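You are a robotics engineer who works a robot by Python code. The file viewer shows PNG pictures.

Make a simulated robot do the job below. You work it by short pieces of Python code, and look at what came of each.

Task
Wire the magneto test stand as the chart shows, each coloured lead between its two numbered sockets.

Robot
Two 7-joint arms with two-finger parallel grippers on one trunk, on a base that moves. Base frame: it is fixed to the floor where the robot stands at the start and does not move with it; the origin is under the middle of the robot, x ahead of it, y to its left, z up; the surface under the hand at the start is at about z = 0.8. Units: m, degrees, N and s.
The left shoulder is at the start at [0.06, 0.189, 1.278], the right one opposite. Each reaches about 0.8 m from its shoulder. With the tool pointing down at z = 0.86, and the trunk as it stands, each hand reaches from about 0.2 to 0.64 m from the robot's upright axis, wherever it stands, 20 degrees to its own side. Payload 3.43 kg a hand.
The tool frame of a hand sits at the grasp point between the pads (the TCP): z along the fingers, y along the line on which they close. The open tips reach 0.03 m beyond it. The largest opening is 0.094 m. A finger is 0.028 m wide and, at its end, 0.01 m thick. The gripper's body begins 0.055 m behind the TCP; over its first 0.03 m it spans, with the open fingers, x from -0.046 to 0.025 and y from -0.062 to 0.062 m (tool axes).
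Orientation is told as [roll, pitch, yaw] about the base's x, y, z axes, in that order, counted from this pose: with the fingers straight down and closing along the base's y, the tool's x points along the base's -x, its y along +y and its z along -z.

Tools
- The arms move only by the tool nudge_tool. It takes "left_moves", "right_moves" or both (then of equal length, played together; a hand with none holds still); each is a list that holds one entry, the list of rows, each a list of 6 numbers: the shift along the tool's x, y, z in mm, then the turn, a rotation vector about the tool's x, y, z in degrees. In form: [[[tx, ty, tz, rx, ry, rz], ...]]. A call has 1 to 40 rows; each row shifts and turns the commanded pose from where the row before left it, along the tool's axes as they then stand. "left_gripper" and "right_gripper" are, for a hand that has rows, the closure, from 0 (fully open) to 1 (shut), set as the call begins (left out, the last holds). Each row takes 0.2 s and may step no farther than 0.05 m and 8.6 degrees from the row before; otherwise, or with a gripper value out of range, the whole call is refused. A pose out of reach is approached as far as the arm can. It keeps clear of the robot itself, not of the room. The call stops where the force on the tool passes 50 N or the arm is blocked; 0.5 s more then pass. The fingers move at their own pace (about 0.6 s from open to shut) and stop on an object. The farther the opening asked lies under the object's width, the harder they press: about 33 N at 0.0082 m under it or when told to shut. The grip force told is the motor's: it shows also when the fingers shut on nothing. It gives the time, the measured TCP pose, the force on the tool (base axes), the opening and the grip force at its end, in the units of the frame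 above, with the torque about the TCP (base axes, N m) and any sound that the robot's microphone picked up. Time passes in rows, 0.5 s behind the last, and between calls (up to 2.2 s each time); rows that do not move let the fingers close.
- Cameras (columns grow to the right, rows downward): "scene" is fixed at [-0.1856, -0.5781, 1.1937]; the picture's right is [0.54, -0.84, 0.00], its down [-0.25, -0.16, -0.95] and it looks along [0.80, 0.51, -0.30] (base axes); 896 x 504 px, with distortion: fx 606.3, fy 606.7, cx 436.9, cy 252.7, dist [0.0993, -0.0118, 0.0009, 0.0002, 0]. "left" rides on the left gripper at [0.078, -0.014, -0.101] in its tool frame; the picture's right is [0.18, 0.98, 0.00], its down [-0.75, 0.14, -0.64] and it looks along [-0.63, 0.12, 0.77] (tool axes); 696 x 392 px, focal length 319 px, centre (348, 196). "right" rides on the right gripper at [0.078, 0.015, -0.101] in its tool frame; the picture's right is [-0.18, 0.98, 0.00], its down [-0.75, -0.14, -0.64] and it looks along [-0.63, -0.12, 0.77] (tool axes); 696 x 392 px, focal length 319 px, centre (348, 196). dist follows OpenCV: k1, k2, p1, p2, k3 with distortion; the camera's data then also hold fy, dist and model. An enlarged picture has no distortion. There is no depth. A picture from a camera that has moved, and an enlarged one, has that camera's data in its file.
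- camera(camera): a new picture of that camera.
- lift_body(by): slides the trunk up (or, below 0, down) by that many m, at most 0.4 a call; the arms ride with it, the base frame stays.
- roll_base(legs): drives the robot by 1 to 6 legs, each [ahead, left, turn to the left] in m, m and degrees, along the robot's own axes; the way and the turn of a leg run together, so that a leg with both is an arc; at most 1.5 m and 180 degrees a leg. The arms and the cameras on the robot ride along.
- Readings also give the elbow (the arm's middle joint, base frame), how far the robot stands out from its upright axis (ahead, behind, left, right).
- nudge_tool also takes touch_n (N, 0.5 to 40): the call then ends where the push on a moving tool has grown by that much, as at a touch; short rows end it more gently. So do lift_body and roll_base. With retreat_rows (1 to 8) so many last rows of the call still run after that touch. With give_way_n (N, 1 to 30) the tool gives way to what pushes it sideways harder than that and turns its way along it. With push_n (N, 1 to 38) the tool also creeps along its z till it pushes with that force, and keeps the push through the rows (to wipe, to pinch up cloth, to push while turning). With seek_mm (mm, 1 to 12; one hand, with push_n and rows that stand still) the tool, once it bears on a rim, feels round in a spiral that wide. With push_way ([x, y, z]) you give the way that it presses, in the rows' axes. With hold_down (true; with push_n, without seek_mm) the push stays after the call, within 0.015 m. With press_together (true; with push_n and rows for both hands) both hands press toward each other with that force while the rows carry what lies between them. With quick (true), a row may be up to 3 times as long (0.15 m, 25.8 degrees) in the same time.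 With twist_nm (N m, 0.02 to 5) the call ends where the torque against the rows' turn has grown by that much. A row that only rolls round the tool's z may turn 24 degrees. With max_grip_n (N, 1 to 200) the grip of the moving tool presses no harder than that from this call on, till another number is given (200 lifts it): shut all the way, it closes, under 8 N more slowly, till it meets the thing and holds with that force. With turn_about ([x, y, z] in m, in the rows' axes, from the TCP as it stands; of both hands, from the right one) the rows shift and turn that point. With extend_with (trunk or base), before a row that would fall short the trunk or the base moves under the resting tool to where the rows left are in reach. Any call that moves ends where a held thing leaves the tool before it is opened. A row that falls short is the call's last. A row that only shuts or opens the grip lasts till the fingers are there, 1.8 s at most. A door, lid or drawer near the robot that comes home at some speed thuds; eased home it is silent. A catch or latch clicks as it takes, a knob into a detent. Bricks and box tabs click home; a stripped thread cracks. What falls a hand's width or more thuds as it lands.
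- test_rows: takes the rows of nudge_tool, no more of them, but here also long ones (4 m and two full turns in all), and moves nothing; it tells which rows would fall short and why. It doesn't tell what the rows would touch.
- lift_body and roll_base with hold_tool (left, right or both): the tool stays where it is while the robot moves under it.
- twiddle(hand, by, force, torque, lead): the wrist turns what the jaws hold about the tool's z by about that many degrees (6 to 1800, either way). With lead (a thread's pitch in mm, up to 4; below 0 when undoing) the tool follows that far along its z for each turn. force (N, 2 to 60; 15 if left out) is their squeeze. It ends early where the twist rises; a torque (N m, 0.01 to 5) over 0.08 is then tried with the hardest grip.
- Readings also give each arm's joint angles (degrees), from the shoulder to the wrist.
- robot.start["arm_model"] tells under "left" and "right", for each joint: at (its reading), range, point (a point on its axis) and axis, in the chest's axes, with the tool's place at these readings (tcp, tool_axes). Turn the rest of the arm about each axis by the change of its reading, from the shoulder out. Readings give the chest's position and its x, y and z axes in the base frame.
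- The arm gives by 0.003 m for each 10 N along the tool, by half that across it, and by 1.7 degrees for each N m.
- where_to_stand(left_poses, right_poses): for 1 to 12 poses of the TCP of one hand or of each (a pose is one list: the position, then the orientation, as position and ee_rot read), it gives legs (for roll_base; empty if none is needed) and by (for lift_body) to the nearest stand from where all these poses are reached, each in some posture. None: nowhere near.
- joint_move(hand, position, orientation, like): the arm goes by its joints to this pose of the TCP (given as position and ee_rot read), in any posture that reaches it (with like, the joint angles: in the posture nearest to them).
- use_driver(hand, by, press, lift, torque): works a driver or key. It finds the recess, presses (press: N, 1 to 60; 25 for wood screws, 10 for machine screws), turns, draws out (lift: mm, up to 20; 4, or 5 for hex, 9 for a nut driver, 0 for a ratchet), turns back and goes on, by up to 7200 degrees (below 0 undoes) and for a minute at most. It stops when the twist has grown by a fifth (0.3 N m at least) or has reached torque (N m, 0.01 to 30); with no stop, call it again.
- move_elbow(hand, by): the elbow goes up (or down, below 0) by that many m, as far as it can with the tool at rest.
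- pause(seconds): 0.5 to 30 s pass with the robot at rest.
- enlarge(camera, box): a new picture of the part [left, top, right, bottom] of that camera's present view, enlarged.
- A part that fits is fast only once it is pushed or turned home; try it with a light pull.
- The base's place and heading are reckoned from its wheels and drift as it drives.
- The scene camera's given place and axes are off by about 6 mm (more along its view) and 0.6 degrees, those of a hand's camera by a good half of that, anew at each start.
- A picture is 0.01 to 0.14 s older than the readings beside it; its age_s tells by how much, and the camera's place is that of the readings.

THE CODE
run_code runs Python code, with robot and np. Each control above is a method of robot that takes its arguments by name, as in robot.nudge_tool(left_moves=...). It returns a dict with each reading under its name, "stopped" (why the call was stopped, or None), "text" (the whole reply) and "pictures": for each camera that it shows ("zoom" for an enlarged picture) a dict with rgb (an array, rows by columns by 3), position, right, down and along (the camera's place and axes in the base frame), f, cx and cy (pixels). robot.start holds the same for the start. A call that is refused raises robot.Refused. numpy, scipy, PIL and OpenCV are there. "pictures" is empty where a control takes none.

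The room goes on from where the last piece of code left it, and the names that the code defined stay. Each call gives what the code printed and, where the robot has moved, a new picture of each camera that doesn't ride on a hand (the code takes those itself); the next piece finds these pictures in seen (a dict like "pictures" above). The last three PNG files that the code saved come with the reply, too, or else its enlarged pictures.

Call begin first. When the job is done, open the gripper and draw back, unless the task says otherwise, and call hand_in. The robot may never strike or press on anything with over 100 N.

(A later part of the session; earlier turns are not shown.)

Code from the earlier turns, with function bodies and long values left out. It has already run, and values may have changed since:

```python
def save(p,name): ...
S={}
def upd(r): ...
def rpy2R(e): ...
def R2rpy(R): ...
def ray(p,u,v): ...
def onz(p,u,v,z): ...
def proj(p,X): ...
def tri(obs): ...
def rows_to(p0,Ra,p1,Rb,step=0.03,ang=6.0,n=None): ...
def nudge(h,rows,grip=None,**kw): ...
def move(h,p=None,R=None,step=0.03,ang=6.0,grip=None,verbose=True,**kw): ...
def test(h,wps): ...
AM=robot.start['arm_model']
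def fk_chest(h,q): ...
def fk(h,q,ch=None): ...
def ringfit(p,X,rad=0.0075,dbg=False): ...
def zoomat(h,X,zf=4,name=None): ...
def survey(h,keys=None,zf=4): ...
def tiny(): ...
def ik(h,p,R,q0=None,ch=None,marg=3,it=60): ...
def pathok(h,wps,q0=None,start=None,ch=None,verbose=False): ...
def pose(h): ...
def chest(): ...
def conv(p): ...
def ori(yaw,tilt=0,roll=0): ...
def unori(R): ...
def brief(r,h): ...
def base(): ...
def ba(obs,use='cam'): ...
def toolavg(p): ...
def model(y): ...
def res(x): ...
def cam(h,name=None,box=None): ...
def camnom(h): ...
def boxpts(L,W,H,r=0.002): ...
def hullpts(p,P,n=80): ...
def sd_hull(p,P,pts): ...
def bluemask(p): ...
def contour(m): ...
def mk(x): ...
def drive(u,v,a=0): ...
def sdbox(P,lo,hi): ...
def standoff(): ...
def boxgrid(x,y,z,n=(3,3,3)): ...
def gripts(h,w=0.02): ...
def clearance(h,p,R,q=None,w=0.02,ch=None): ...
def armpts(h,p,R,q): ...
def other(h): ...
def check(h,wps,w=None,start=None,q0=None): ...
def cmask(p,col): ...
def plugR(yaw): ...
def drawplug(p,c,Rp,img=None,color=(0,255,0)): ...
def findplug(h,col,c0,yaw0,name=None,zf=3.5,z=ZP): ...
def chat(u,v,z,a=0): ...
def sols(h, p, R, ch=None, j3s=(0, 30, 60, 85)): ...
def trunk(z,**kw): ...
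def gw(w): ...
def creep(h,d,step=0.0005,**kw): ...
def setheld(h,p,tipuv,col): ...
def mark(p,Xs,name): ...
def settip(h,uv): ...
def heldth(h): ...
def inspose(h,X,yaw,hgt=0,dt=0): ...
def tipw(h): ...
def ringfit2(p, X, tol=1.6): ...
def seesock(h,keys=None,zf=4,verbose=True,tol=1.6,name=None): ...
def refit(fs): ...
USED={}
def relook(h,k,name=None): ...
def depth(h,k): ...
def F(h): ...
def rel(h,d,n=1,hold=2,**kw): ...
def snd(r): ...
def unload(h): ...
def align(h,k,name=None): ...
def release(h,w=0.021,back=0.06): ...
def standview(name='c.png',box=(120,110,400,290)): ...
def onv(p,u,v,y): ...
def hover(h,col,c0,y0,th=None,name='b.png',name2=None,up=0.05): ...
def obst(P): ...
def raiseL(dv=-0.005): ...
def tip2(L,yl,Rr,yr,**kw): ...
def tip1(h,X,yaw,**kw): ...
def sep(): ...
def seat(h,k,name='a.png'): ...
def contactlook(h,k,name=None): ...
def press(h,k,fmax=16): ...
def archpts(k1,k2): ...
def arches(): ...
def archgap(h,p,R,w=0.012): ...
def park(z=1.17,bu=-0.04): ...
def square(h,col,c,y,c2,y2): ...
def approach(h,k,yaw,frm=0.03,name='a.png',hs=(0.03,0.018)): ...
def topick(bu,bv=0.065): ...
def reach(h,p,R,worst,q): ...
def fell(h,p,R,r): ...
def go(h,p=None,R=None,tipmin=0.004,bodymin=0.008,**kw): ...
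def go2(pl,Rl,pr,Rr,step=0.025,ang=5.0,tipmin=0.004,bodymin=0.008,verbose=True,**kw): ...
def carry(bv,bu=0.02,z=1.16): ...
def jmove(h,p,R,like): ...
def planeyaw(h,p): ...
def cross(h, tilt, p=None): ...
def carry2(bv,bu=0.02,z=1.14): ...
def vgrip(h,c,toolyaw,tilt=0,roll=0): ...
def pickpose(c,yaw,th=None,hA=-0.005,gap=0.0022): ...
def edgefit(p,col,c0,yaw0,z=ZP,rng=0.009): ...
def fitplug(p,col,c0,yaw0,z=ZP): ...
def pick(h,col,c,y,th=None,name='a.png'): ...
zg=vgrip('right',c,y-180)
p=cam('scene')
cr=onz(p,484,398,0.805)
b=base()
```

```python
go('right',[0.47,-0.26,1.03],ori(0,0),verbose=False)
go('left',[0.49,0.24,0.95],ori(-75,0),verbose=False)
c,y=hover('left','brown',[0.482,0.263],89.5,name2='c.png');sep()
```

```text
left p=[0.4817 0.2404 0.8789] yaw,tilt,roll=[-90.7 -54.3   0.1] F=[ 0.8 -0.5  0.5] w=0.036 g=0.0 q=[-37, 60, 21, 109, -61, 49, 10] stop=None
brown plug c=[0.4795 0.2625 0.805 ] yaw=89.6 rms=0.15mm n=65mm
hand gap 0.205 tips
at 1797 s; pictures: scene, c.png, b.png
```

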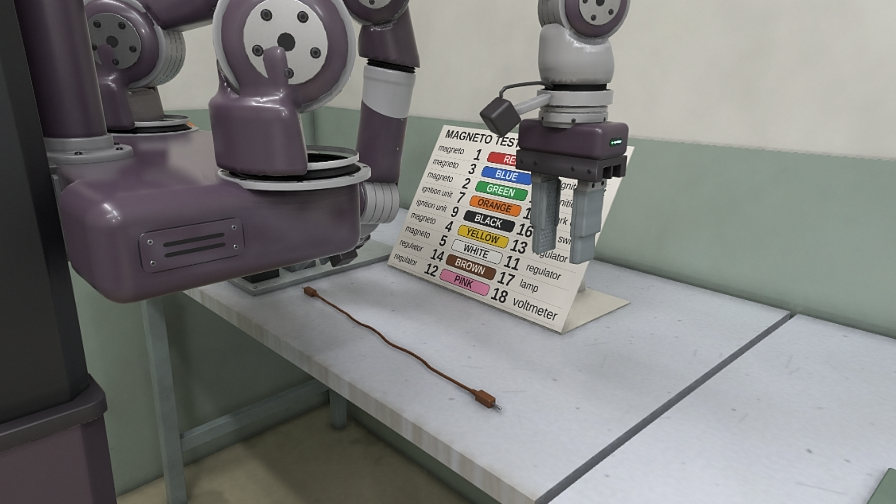

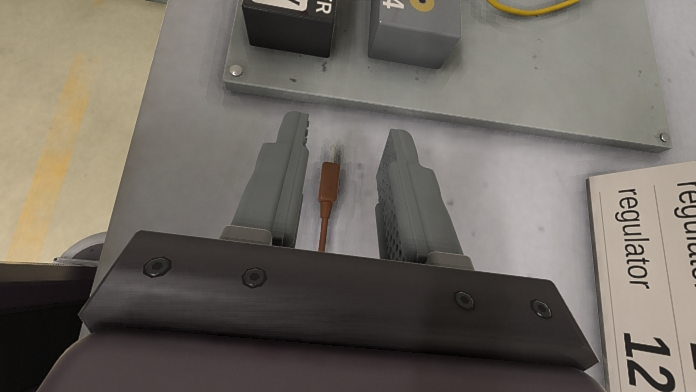

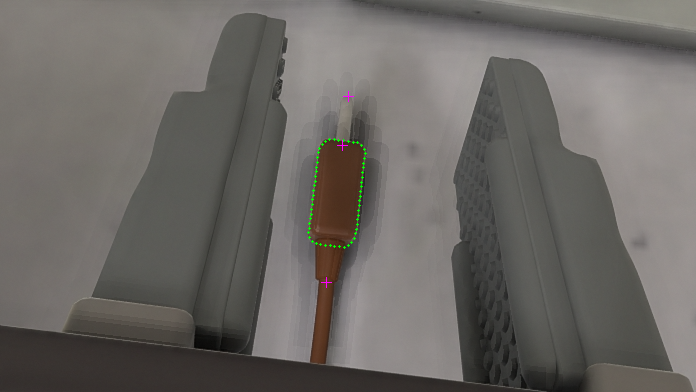

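```python
g0=pick('left','brown',c,y)
raiseL()
go('right',[0.46,-0.17,0.95],ori(75,0),verbose=False)
c,y=hover('right','brown',[0.450,-0.172],-92,name2='c.png');sep()
```

```text
brown plug c=[0.4792 0.2625 0.805 ] yaw=89.4 rms=0.14mm n=65mm
left p=[0.4799 0.2408 0.8298] yaw,tilt,roll=[-90.2 -54.3  -0.1] F=[0.4 1.8 2.2] w=0.0359 g=0.0 q=[-37, 71, 22, 99, -61, 48, 12] stop=stopped in row 14 (left hand): the force on the tool changed by as much as was asked; the commanded pose now lies on the row's line, as far along as the tool got
corner z 0.800924620946347
left p=[0.479  0.2399 0.8302] yaw,tilt,roll=[-90.5 -53.9   0.4] F=[0.  1.1 0.9] w=0.0108 g=33.4 q=[-37, 70, 22, 99, -62, 48, 13] stop=None
tip [ 8.8014  0.     54.5183] uv [350.1466  91.3169]
left p=[0.4789 0.2349 0.9099] yaw,tilt,roll=[-75.2  -0.3  -0.2] F=[-0.7 -1.1 -0.5] w=0.0107 g=32.9 q=[-4, 15, 55, 111, -103, 0, 32] stop=None
right p=[ 0.4533 -0.1516  0.8775] yaw,tilt,roll=[ 88.2 -54.   -0.1] F=[ 1.  -0.7  0.6] w=0.0356 g=0.0 q=[-34, 68, 3, 128, 112, -45, -158] stop=None
brown plug c=[ 0.4529 -0.1774  0.805 ] yaw=-92.2 rms=0.27mm n=56mm
hand gap 0.093 tips [0.477 0.244 0.856]
at 1816 s; pictures: scene, a.png, c.png, b.png
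```

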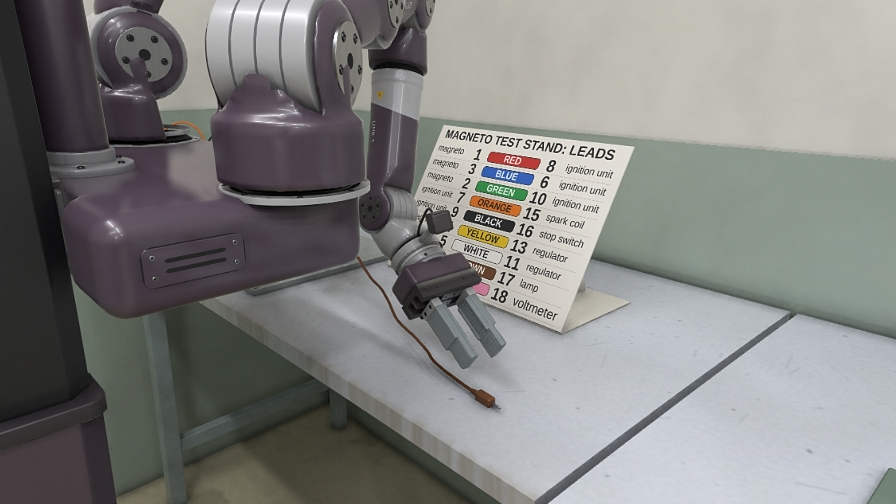

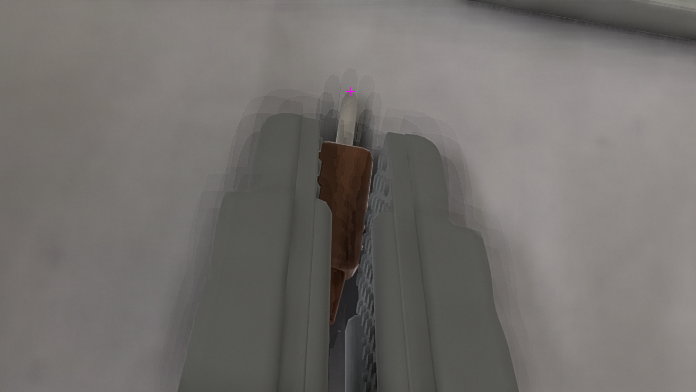

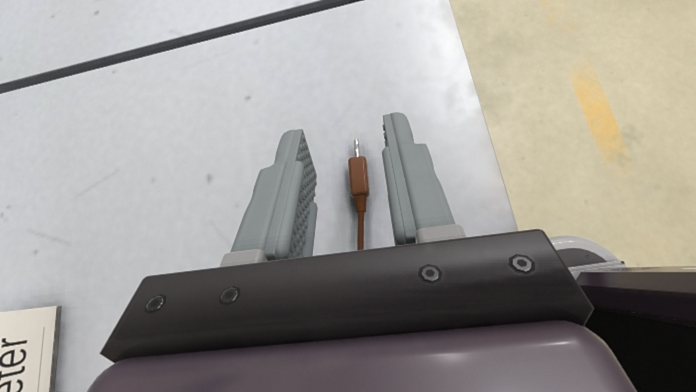

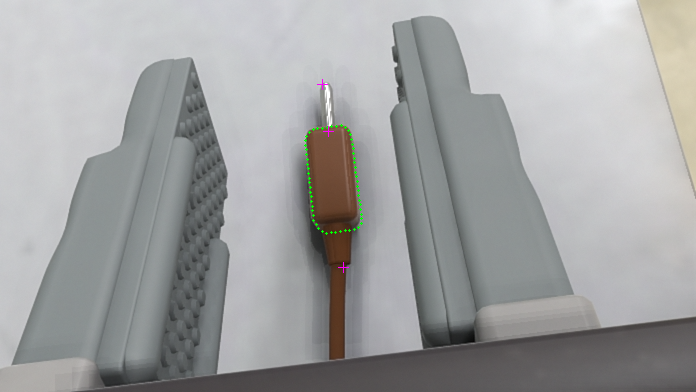

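```python
settip('left',(350,90))
print([np.round(r) for r in AM['right']['range']])
go('right',[0.46,-0.17,0.95],ori(75,0))
go('right',[0.47,-0.20,1.02],ori(40,0))
```

```text
[ 8.9772 -0.0636 54.7593]
[array([-129.,  129.]), array([-18., 155.]), array([-26.,  95.]), array([  2., 147.]), array([-164.,  164.]), array([-115.,   55.]), array([-172.,  172.])]
right p=[ 0.4575 -0.1709  0.9503] yaw,tilt,roll=[75.  -0.1  0.2] F=[-0.6  0.  -0.4] w=0.0356 g=0.0 q=[11, 16, 30, 134, 39, 0, -125] stop=None
right p=[ 0.4706 -0.1999  1.0212] yaw,tilt,roll=[39.7 -0.1  0. ] F=[-0.3  0.3 -0.2] w=0.0356 g=0.0 q=[17, 18, 0, 147, 0, 15, -56] stop=None
at 1821 s; pictures: scene
```

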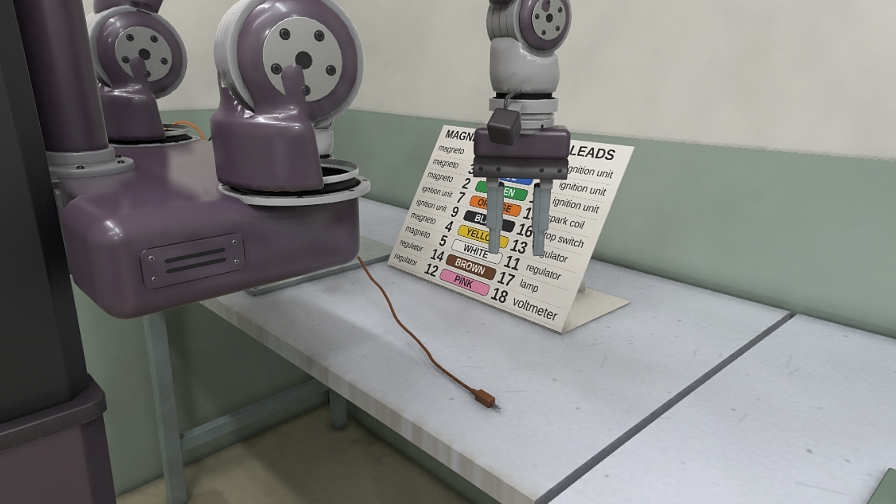

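```python
go('right',[0.48,-0.18,1.0],ori(65,-20))
go('right',[0.465,-0.16,0.93],ori(82,-42))
c,y=hover('right','brown',c,-93,name2='c.png');sep()
```

```text
right p=[ 0.4791 -0.1786  0.9996] yaw,tilt,roll=[ 64.8 -19.9  -0.3] F=[0.1 0.4 0. ] w=0.0356 g=0.0 q=[-3, 25, 6, 139, -43, 26, -21] stop=None
right p=[ 0.467  -0.1614  0.93  ] yaw,tilt,roll=[ 82.2 -42.   -0.1] F=[-0.2  0.1  0.6] w=0.0356 g=0.0 q=[-24, 41, 21, 126, -66, 39, 10] stop=None
right p=[ 0.4538 -0.157   0.8804] yaw,tilt,roll=[ 87.  -54.1   0. ] F=[ 0.1  0.1 -0.4] w=0.0356 g=0.1 q=[-33, 56, 25, 115, -65, 46, 17] stop=None
brown plug c=[ 0.4527 -0.1783  0.805 ] yaw=-92.8 rms=0.23mm n=59mm
hand gap 0.105 tips [0.477 0.244 0.855]
at 1827 s; pictures: scene, c.png, b.png
```

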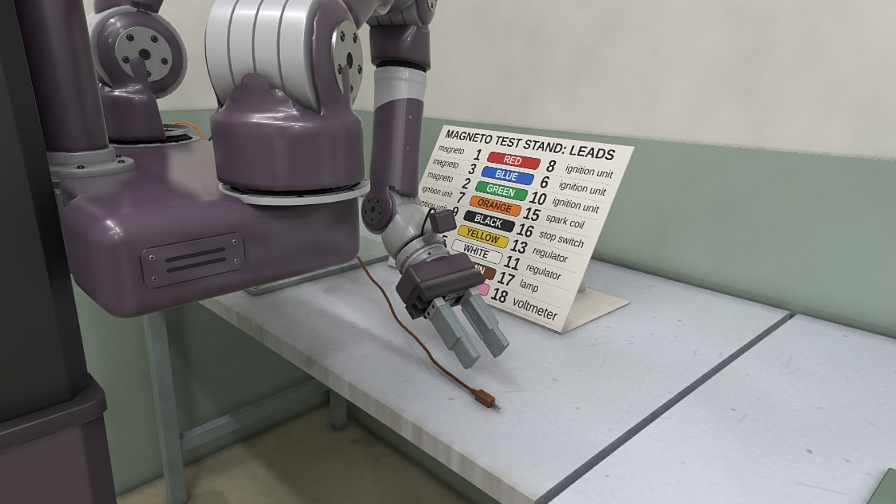

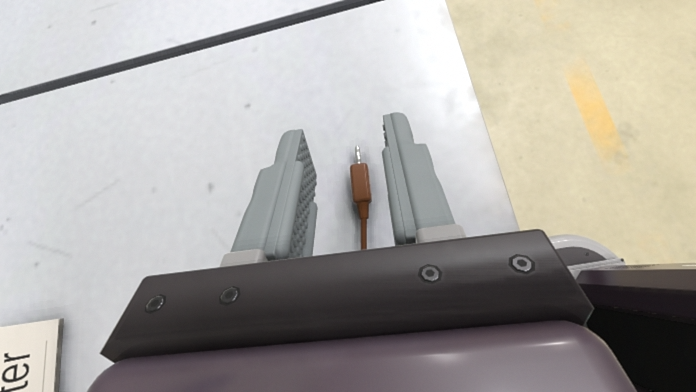

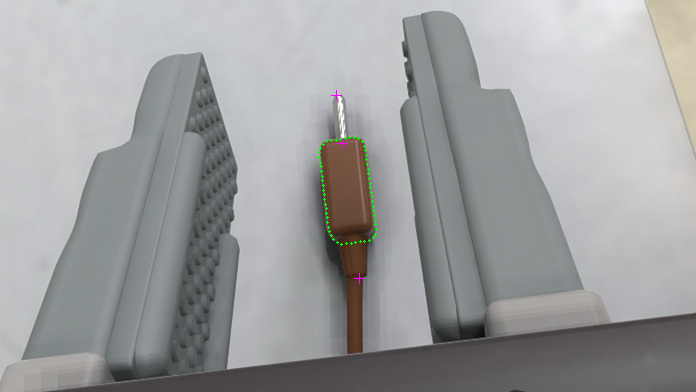

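```python
g0=pick('right','brown',c,y-0.8)
```

```text
brown plug c=[ 0.4522 -0.1762  0.805 ] yaw=-92.8 rms=0.25mm n=60mm
right p=[ 0.4534 -0.1543  0.8304] yaw,tilt,roll=[ 87.1 -54.    0.1] F=[0.  0.  2.2] w=0.0356 g=0.0 q=[-33, 65, 26, 106, -66, 46, 19] stop=stopped in row 14 (right hand): the force on the tool changed by as much as was asked; the commanded pose now lies on the row's line, as far along as the tool got
corner z 0.8014403119396436
right p=[ 0.4531 -0.1549  0.8306] yaw,tilt,roll=[ 87.  -54.2  -0.1] F=[ 0.7  0.3 -0.7] w=0.0106 g=32.8 q=[-33, 65, 27, 106, -66, 46, 20] stop=None
tip [ 8.297   0.     54.3456] uv [338.9286  97.0493]
at 1834 s; pictures: scene, a.png
```

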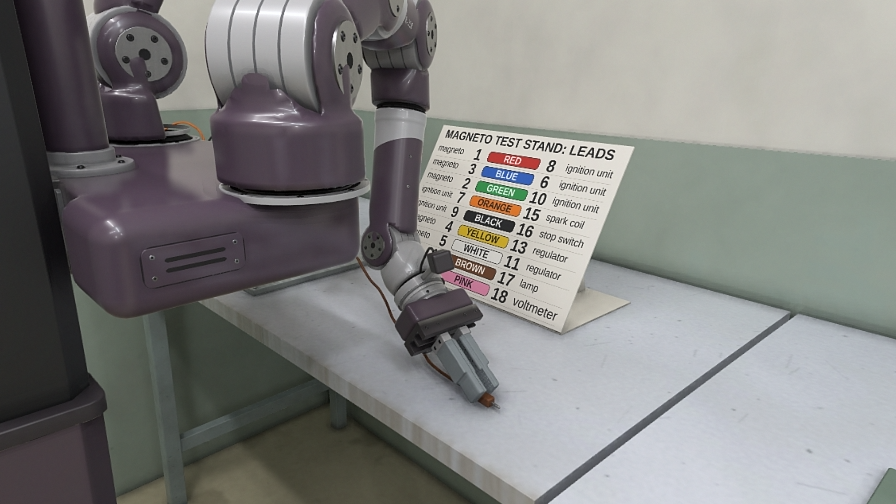

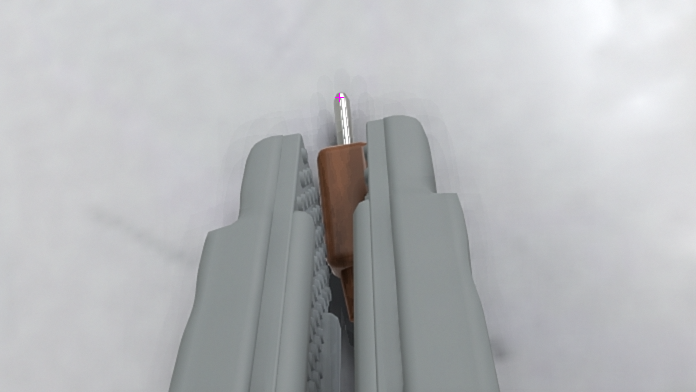

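```python
settip('right',(341,93))
p_,R_=pose('right');go('right',p_+[0,0.005,0.04],tipmin=-1,step=0.012,verbose=False)
go('right',[0.485,-0.10,0.94],ori(78,-15))
b=base();u=b[0]+0.315
go2([u,b[1]+0.14,1.0],ori(-60,0),[u,b[1]-0.14,1.0],ori(60,0));sep()
```

```text
[ 8.8045  0.5438 55.0491]
right p=[ 0.4853 -0.1013  0.9402] yaw,tilt,roll=[ 78.2 -14.8  -0.2] F=[ 0.3 -0.   0.3] w=0.0106 g=33.1 q=[-18, 33, 15, 133, -62, 15, 2] stop=None
left p=[0.5015 0.2032 0.9975] yaw,tilt,roll=[-60.1   3.1  -0.9] F=[ 0.2 -0.8  0. ] w=0.0107 g=33.0 q=[-8, 10, 32, 125, -165, -12, 113] stop=None
Traceback (most recent call last):
  File "code146", line 5, in <module>
    go2([u,b[1]+0.14,1.0],ori(-60,0),[u,b[1]-0.14,1.0],ori(60,0));sep()
    ~~~^^^^^^^^^^^^^^^^^^^^^^^^^^^^^^^^^^^^^^^^^^^^^^^^^^^^^^^^^^
  File "code77", line 29, in go2
    fell(h,*T[h],r)
    ~~~~^^^^^^^^^^^
  File "code77", line 7, in fell
    if not r['stopped'] and (np.linalg.norm(pose(h)[0]-p)>0.007 or np.degrees(Rot.from_matrix(pose(h)[1].T@R).magnitude())>2): raise RuntimeError('fell short: '+brief(r,h)+str([l for l in r['text'].split('\n') if 'reach' in l or 'short' in l]))
                                                                                                                               ^^^^^^^^^^^^^^^^^^^^^^^^^^^^^^^^^^^^^^^^^^^^^^^^^^^^^^^^^^^^^^^^^^^^^^^^^^^^^^^^^^^^^^^^^^^^^^^^^^^^^^^^^^^^^^^^^^^^^
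RuntimeError: fell short: left p=[0.5015 0.2032 0.9975] yaw,tilt,roll=[-60.1   3.1  -0.9] F=[ 0.2 -0.8  0. ] w=0.0107 g=33.0 q=[-8, 10, 32, 125, -165, -12, 113] stop=None[]
at 1841 s; pictures: scene
```

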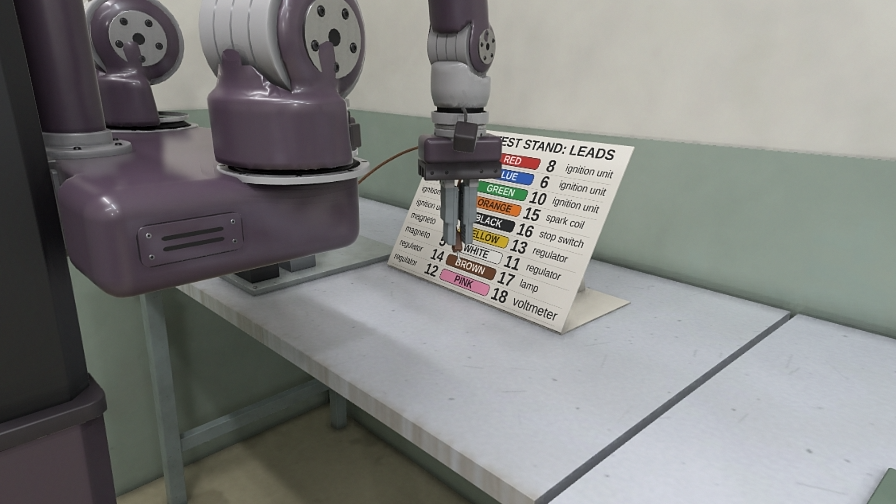

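```python
print(S['right_joint angles'])
b=base()
move('left',[b[0]+0.33,b[1]+0.14,1.0],ori(-65,18),ang=3)
drive(0.02,base()[1]);trunk(1.36);b=base()
print(S['left_joint angles'],S['right_joint angles']);sep()
```

```text
[-11.5, 18.1, 18.9, 131.7, -1.2, 11.7, -47.2]
left p=[0.5163 0.1992 1.0002] yaw,tilt,roll=[-64.8  15.2   0.5] F=[-0.3  0.1 -0.2] w=0.0107 g=33.0 q=[0, 1, 47, 118, -118, -15, 55] stop=None
base [ 0.019   0.0587 -0.2   ] None
chest z 1.3581 None
[-0.6, 1.6, 45.6, 118.5, -118.3, -15.0, 55.5] [-11.5, 13.4, 28.4, 126.2, -1.2, 12.4, -47.3]
hand gap 0.157 tips [0.352 0.196 1.092] [ 0.328 -0.085  1.089]
at 1848 s; pictures: scene
```

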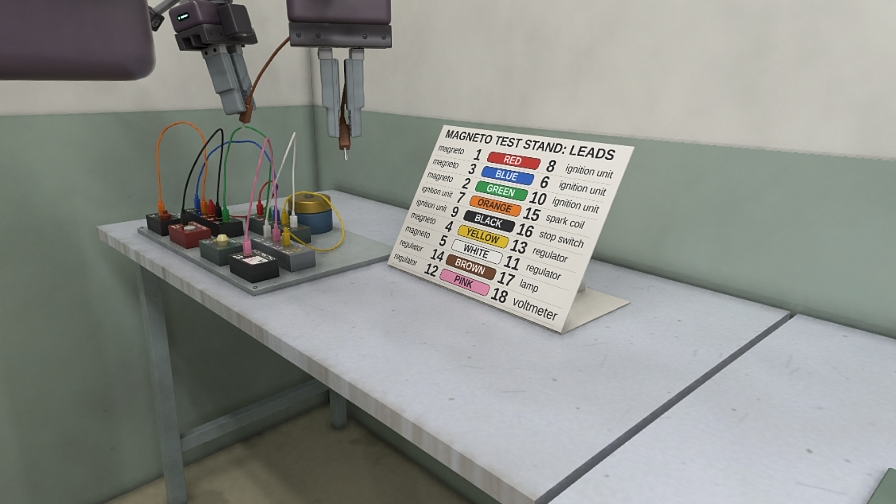

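```python
b=base()
pl,pr=np.array([b[0]+0.42,b[1]+0.122,1.05]),np.array([b[0]+0.42,b[1]-0.122,1.05]);yl,yr=planeyaw('left',pl),planeyaw('right',pr)
go2(pl,ori(-45,30),pr,ori(yr,-3))
go2(pl,ori(yl,36),pr,ori(yr,36),ang=8)
go2([pl[0],pl[1],1.16],ori(yl,36),[pr[0],pr[1],1.16],ori(yr,36))
sep()
```

```text
left p=[0.4404 0.1799 1.0487] yaw,tilt,roll=[-44.9  29.8  -0.2] F=[-0.2 -0.1 -0.6] w=0.0107 g=33.0 q=[1, 6, 86, 71, -77, -21, 35] stop=None
right p=[ 0.4407 -0.0632  1.0503] yaw,tilt,roll=[10.4 -2.9 -0.1] F=[-0.2  0.1 -0.8] w=0.0106 g=33.4 q=[-10, 41, 26, 96, 0, 19, 0] stop=None
left p=[0.4398 0.1805 1.0525] yaw,tilt,roll=[-10.9  36.2   0. ] F=[ 0.7 -0.4 -0.4] w=0.0107 g=33.3 q=[-11, -2, 90, 80, 0, -25, 0] stop=None
right p=[ 0.4386 -0.0635  1.0512] yaw,tilt,roll=[10.4 36.  -0.2] F=[ 0.   1.1 -0.9] w=0.0106 g=32.8 q=[-10, 29, 47, 110, 0, -43, 0] stop=None
left p=[0.4382 0.1806 1.1598] yaw,tilt,roll=[-10.5  36.    0.1] F=[-0.4  0.5 -0.3] w=0.0107 g=32.4 q=[-11, -13, 78, 96, 1, -17, -1] stop=None
right p=[ 0.44   -0.0649  1.1585] yaw,tilt,roll=[10.4 36.1 -0.1] F=[ 0.5 -0.5 -0.1] w=0.0106 g=32.7 q=[-10, 8, 52, 114, 0, -29, 0] stop=None
hand gap 0.124 tips [0.463 0.176 1.11 ] [ 0.465 -0.06   1.109]
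at 1856 s; pictures: scene
```

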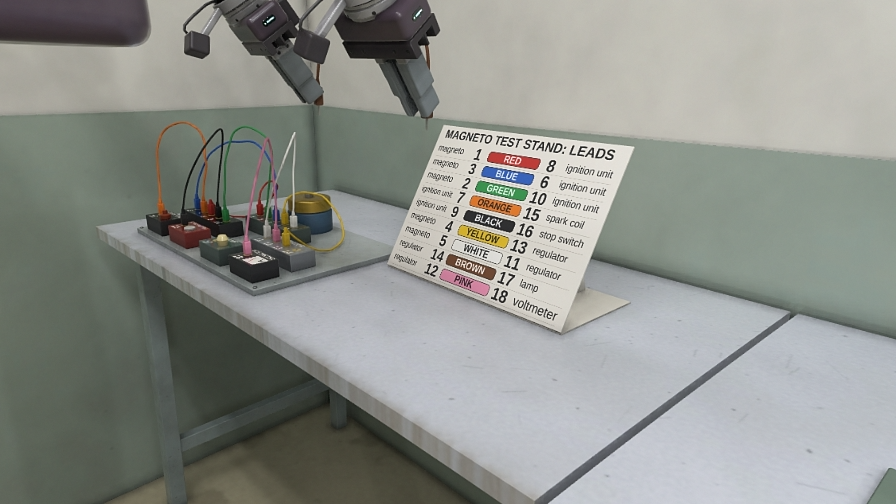

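```python
drive(0.02,0.42)
tip2([0.42,0.545,0.20],-8,[0.43,0.305,0.20],12,verbose=False)
standview('a.png',(130,20,430,300))
tip2([0.405,0.545,0.075],-8,[0.46,0.31,0.075],18);upd(robot.pause(seconds=0.5));sep()
refit([seesock('left',[17,14]),seesock('right',[14,17])])
cam('left','b.png');standview('c.png',(130,60,430,300))
```

```text
base [0.0196 0.4193 0.1   ] None
left p=[0.3825 0.5483 0.969 ] yaw,tilt,roll=[-8.1 36.1 -0.1] F=[-1.   0.7 -0.6] w=0.0107 g=32.9 q=[-14, 30, 83, 79, 5, -48, 2] stop=None
right p=[0.4362 0.3014 0.9702] yaw,tilt,roll=[17.9 35.9  0. ] F=[ 0.5 -0.2  0.5] w=0.0106 g=33.4 q=[-7, 41, 64, 84, -9, -45, -2] stop=None
hand gap 0.135 tips [0.407 0.545 0.92 ] [0.46  0.31  0.921]
left {14: ([-2.2, 5.1], 7.94, 1.0), 17: ([-3.7, 3.5], 8.23, 1.0)}
right {14: ([-1.6, 6.1], 8.04, 1.0)}
stand offset [-7.2  4.8] rot 1.13 rms [0.29 0.74]
at 1862 s; pictures: scene, a.png, b.png, c.png
```

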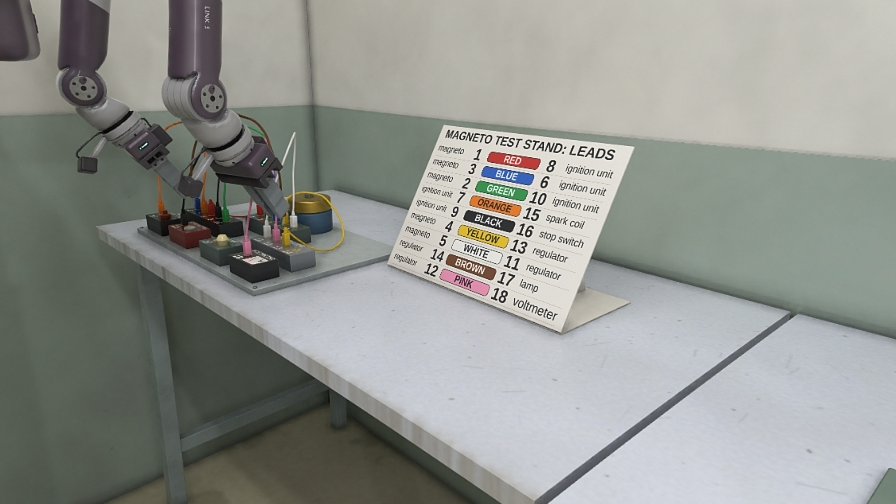

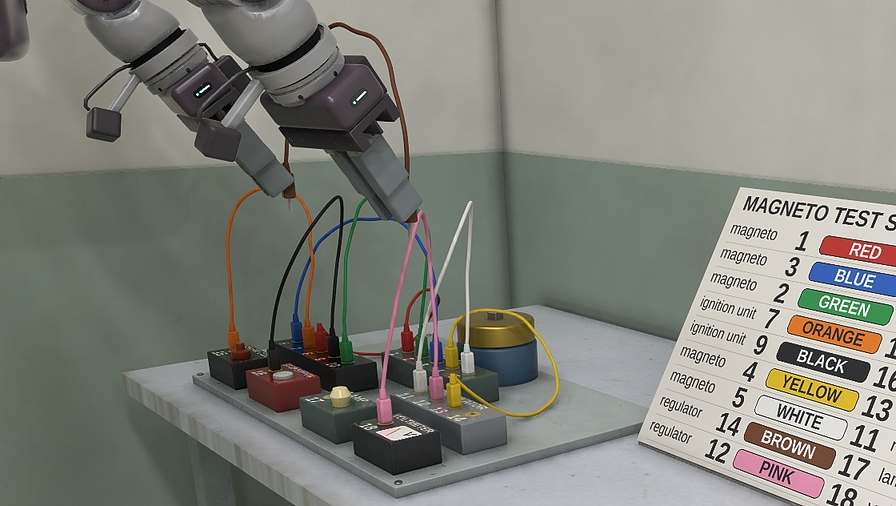

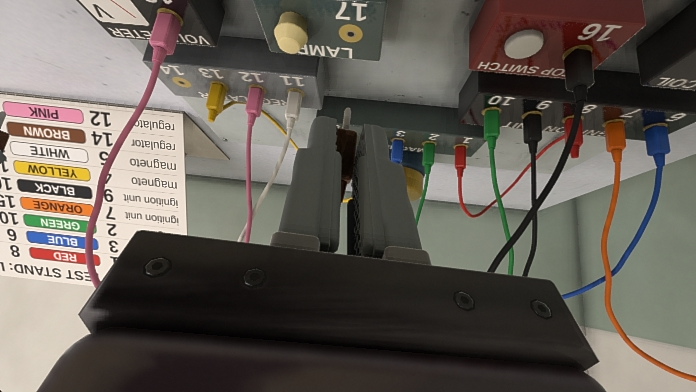

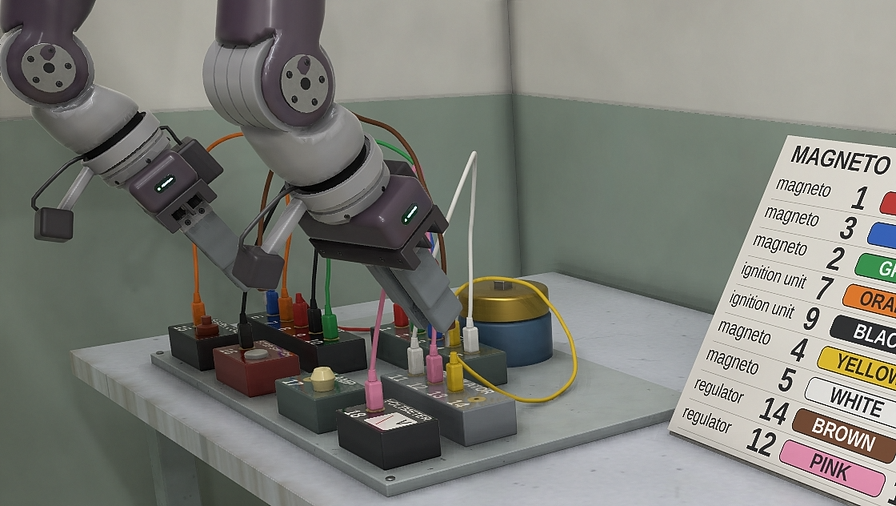

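```python
approach('left',17,-8,frm=0.02,hs=(0.035,0.018));sep();cam('right','b.png');standview('c.png',(130,60,430,300))
```

```text
left p=[0.4179 0.544  0.9036] yaw,tilt,roll=[-8.1 36.1 -0.1] F=[-0.1  0.4  0.1] w=0.0107 g=33.0 q=[-14, 50, 77, 61, 4, -44, 1] stop=None
left 17 socket-tip mm [-0.76 -1.   -8.39] ring r 8.21 1.0 vs map [-0.16 -0.53]
left 17 socket-tip mm [ 0.67 -0.24 -3.64] ring r 8.2 1.0 vs map [-0.37 -1.35]
hand gap 0.136 tips [0.44  0.54  0.847] [0.46  0.31  0.921]
at 1868 s; pictures: scene, a.png, b.png, c.png
```

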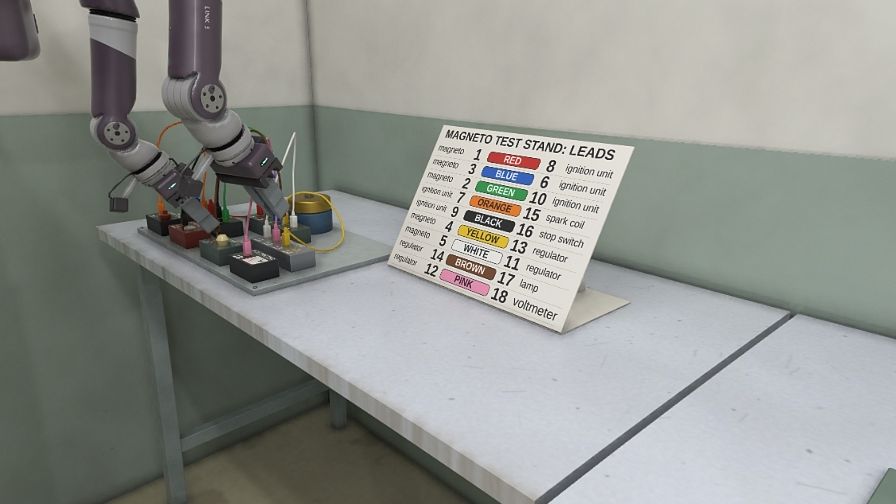

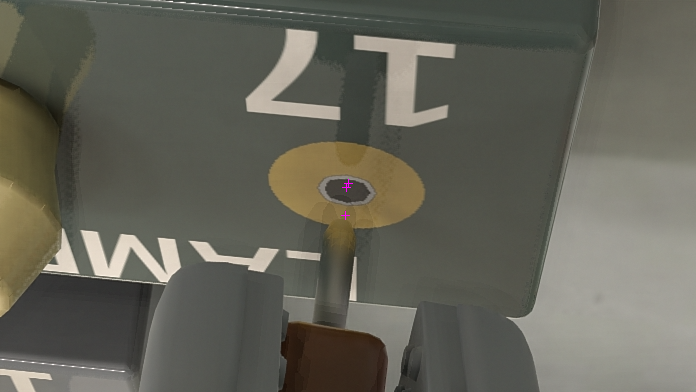

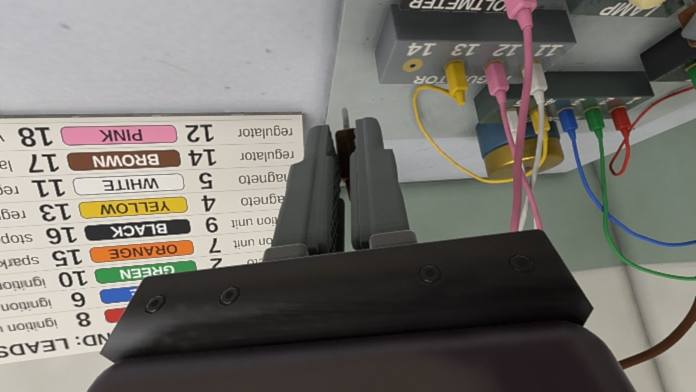

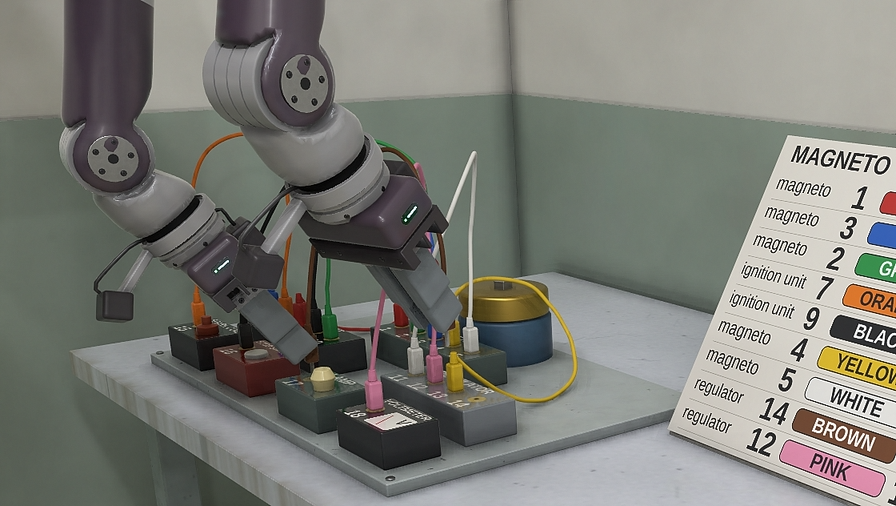

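```python
ok=seat('left',17);print(ok)
```

```text
-1.2:(0,0,-0) -0.8:(-0,-0,0) -0.6:(0,-1,-0) 1.0:(0,-1,0) 2.0:(0,0,1) 2.5:(-1,2,2) 2.2:(-3,0,2) 4.6:(-3,-0,4) 4.7:(-1,1,3) 6.0:(1,1,2) 6.9:(0,1,4) 7.3:(-1,-0,5) 7.6:(0,1,6) 8.2:(-1,-1,8) 10.6:(-2,0,10) 11.0:(-0,-1,7) 11.8:(-1,-1,7)['heard: snap'] 12.1:(-1,-1,8) 14.3:(-2,-1,9) 14.3:(-2,1,12) 14.4:(-1,0,14) 14.3:(-0,1,18)
left 17 seated snap True tip-map [ -1.5  -0.9 -14.3]
unloaded [ 1.7  0.5 -0.6]
True
at 1887 s; pictures: scene, a.png
```

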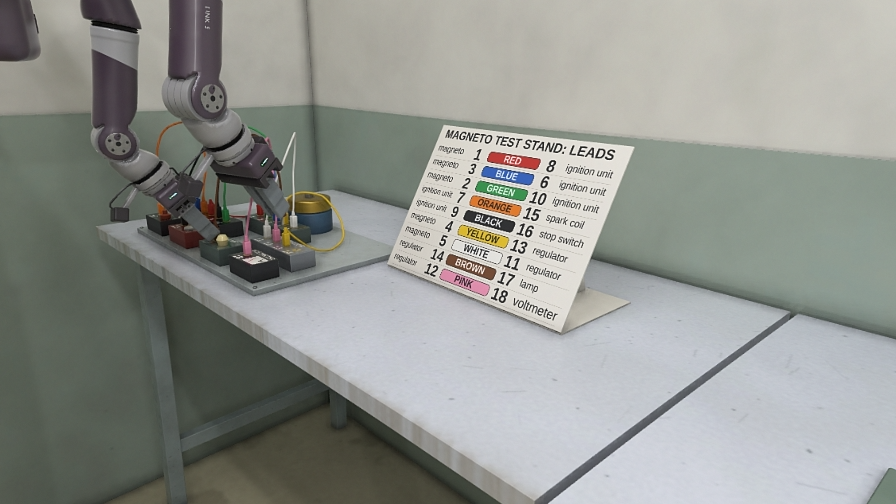

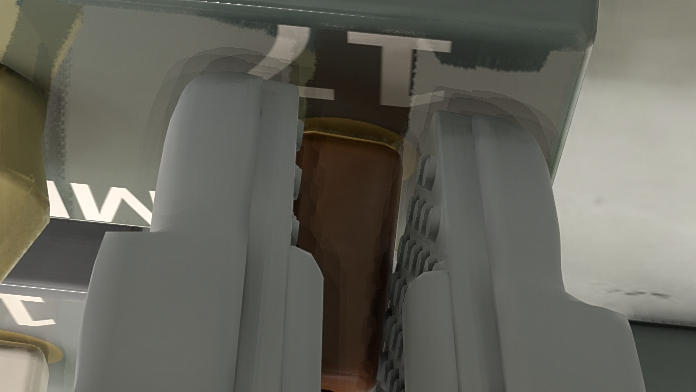

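```python
release('left',0.020,0.06)
p_,R_=pose('left');go('left',[p_[0]-0.025,p_[1]+0.01,p_[2]+0.04],verbose=False)
cam('left','a.png')
tip1('right',[0.495,0.345,0.05],26);upd(robot.pause(seconds=0.5));sep()
cam('right','b.png');standview('c.png',(130,60,430,300))
```

```text
left p=[0.4138 0.5424 0.8803] yaw,tilt,roll=[-7.8 36.1  0.2] F=[ 0.3 -0.4  0.5] w=0.0197 g=0.0 q=[-14, 56, 76, 57, 6, -45, 1] stop=None
left p=[0.3805 0.5472 0.929 ] yaw,tilt,roll=[-7.8 36.2  0.2] F=[ 0.2 -0.3 -0.2] w=0.0197 g=0.1 q=[-16, 41, 83, 70, 6, -50, 2] stop=None []
right p=[0.4718 0.3342 0.9451] yaw,tilt,roll=[26.2 35.7 -0.2] F=[ 0.3 -0.3  0.1] w=0.0106 g=32.6 q=[-9, 51, 58, 73, -16, -38, -2] stop=None
hand gap 0.143 tips  [0.494 0.344 0.895]
at 1893 s; pictures: scene, a.png, b.png, c.png
```

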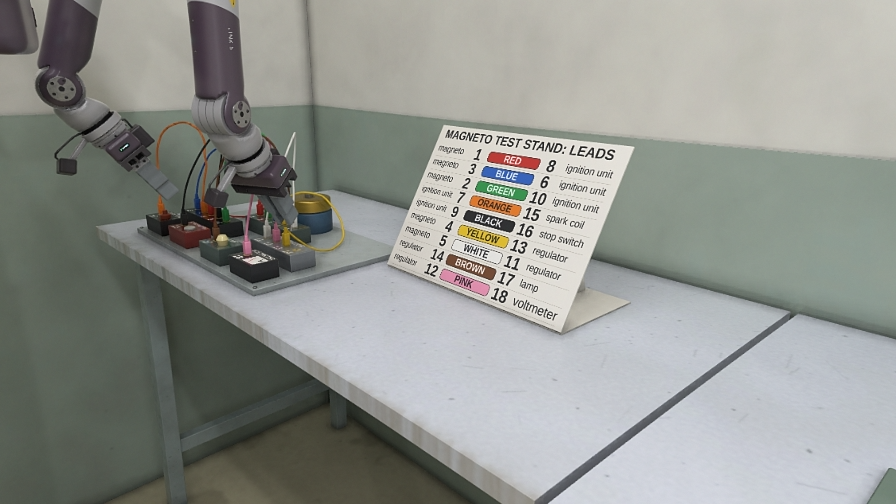

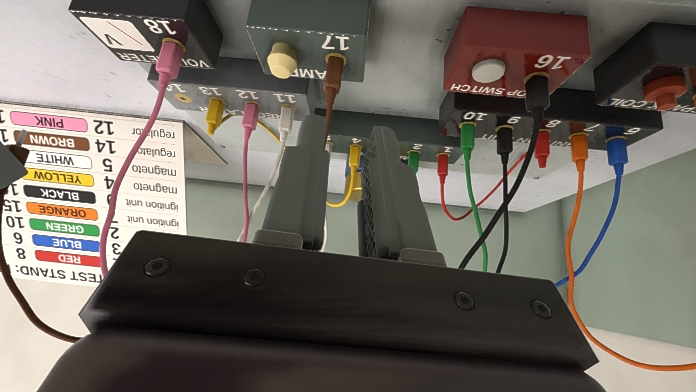

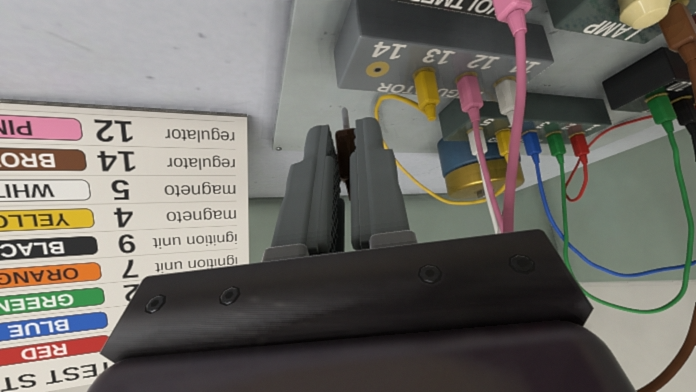

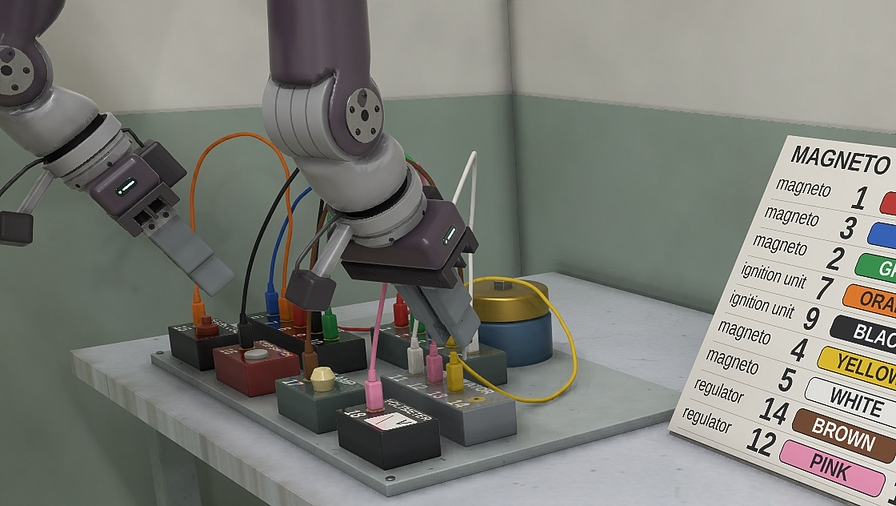

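```python
refit([seesock('right',[14])]) if False else print(seesock('right',[14]))
approach('right',14,30,frm=0.015,hs=(0.035,0.018));cam('left','b.png');standview('c.png',(130,60,430,300))
```

```text
right {14: ([0.2, 0.4], 8.05, 1.0)}
{14: (array([0.5232, 0.3819]), np.float64(8.047845477165895), 1.0)}
right p=[0.5007 0.3685 0.9009] yaw,tilt,roll=[30.3 35.9  0.1] F=[-1.1 -0.8  0.4] w=0.0106 g=33.3 q=[-13, 65, 50, 61, -19, -32, 2] stop=None
right 14 socket-tip mm [-1.23  0.38 -6.41] ring r 7.98 1.0 vs map [-1.82  0.18]
right 14 socket-tip mm [ 0.03  0.1  -5.33] ring r 8.05 1.0 vs map [0.05 0.89]
at 1899 s; pictures: scene, a.png, b.png, c.png
```

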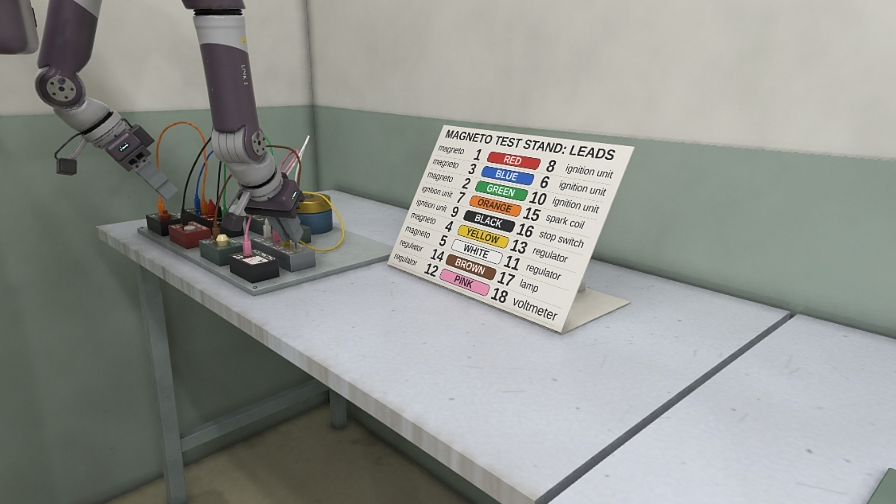

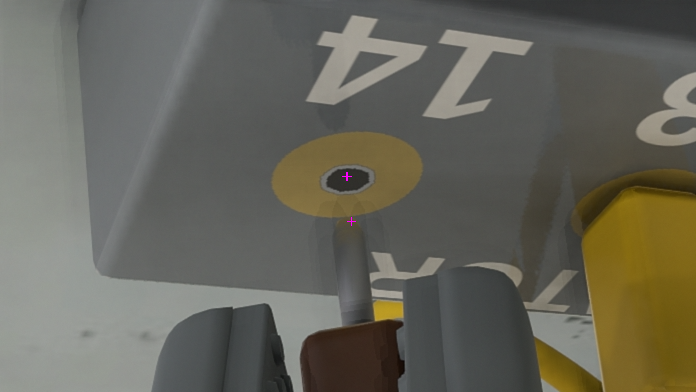

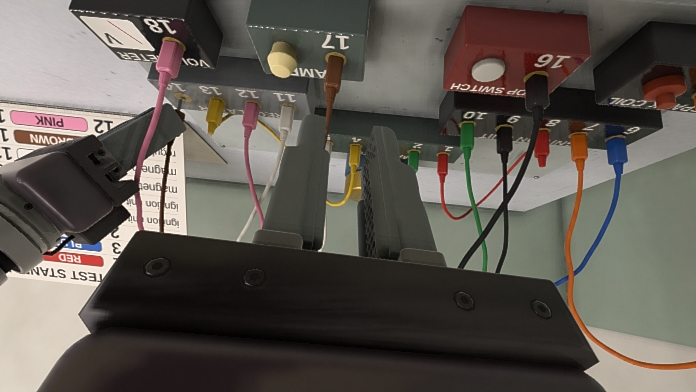

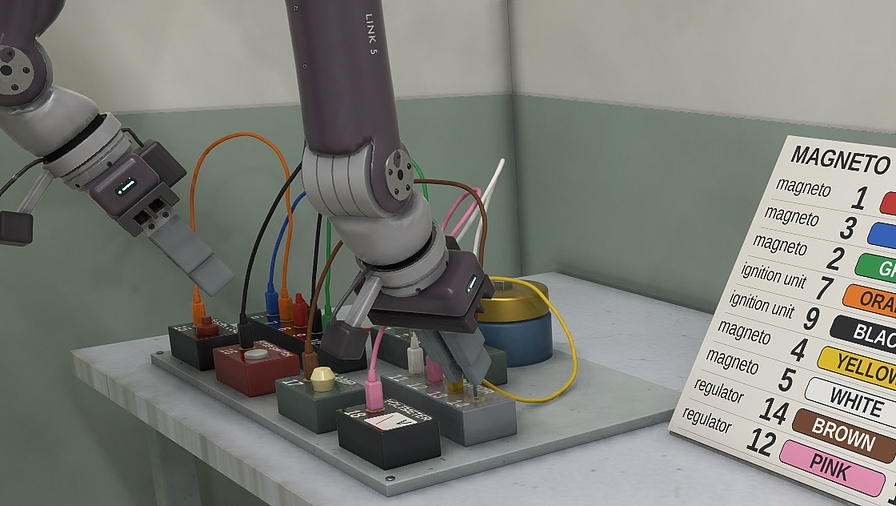

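```python
ok=seat('right',14);print(ok);standview('c.png',(130,60,430,300))
```

```text
-2.3:(-0,-1,-0) 0.1:(-0,1,-1) 0.5:(0,-0,-0) 0.5:(0,0,0) 0.7:(0,1,2) 1.0:(1,1,3) 1.8:(0,1,4) 2.5:(2,2,1) 2.7:(3,1,2) 3.7:(2,0,3) 6.0:(1,2,1) 7.0:(-0,0,3) 7.4:(0,-1,4) 8.3:(-1,2,6) 8.5:(-0,0,7) 9.3:(-1,-1,9) 11.7:(-0,-1,7) 12.1:(1,0,7) 14.1:(1,-2,8)['heard: snap'] 13.5:(-1,1,9) 13.5:(-2,-1,12) 13.4:(-1,-0,13) 13.5:(0,-1,13) 13.5:(-2,-1,16) 13.5:(-2,-2,18)
right 14 seated snap True tip-map [ -0.5   2.3 -13.5]
unloaded [ 1.8 -0.2  0.1]
True
at 1920 s; pictures: scene, a.png, c.png
```

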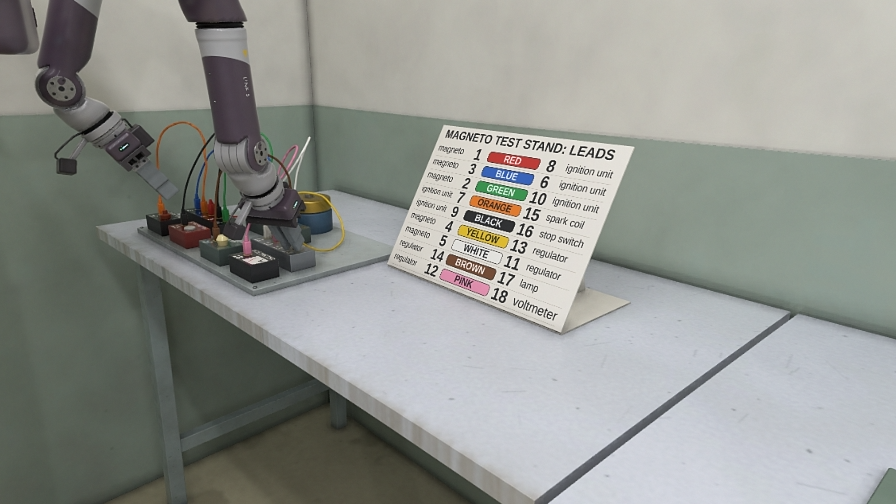

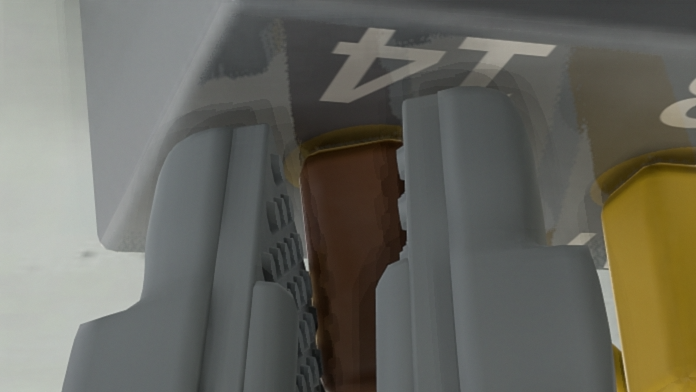

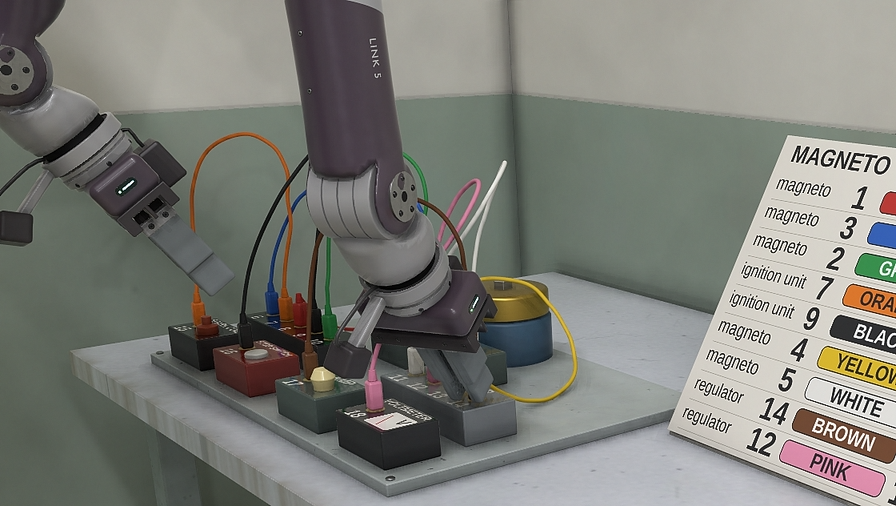

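```python
release('right',0.017,0.06)
p_,R_=pose('right');go('right',[p_[0]-0.03,p_[1]-0.035,p_[2]+0.02],verbose=False,touch_n=6)
go('right',[0.40,0.27,0.98],touch_n=6)
cam('right','a.png');cam('left','b.png');standview('c.png',(130,100,430,300));print(USED)
```

```text
right p=[0.5017 0.3696 0.881 ] yaw,tilt,roll=[30.3 35.7  0.3] F=[0.1 0.8 0. ] w=0.0168 g=0.1 q=[-13, 70, 49, 57, -19, -32, 3] stop=None
right p=[0.4708 0.3525 0.929 ] yaw,tilt,roll=[30.3 35.7  0.3] F=[-0.9  0.4 -0.6] w=0.0168 g=0.0 q=[-11, 56, 56, 70, -19, -37, 0] stop=None []
right p=[0.3997 0.2691 0.9815] yaw,tilt,roll=[30.3 35.7  0.3] F=[-0.4 -0.3 -0.2] w=0.0168 g=0.0 q=[7, 39, 66, 89, -29, -47, -10] stop=None
{6: 'blue', 3: 'blue', 7: 'orange', 15: 'orange', 1: 'red', 8: 'red', 2: 'green', 10: 'green', 4: 'yellow', 13: 'yellow', 9: 'black', 16: 'black', 5: 'white', 11: 'white', 12: 'pink', 18: 'pink', 17: 'brown', 14: 'brown'}
at 1930 s; pictures: scene, a.png, b.png, c.png
```

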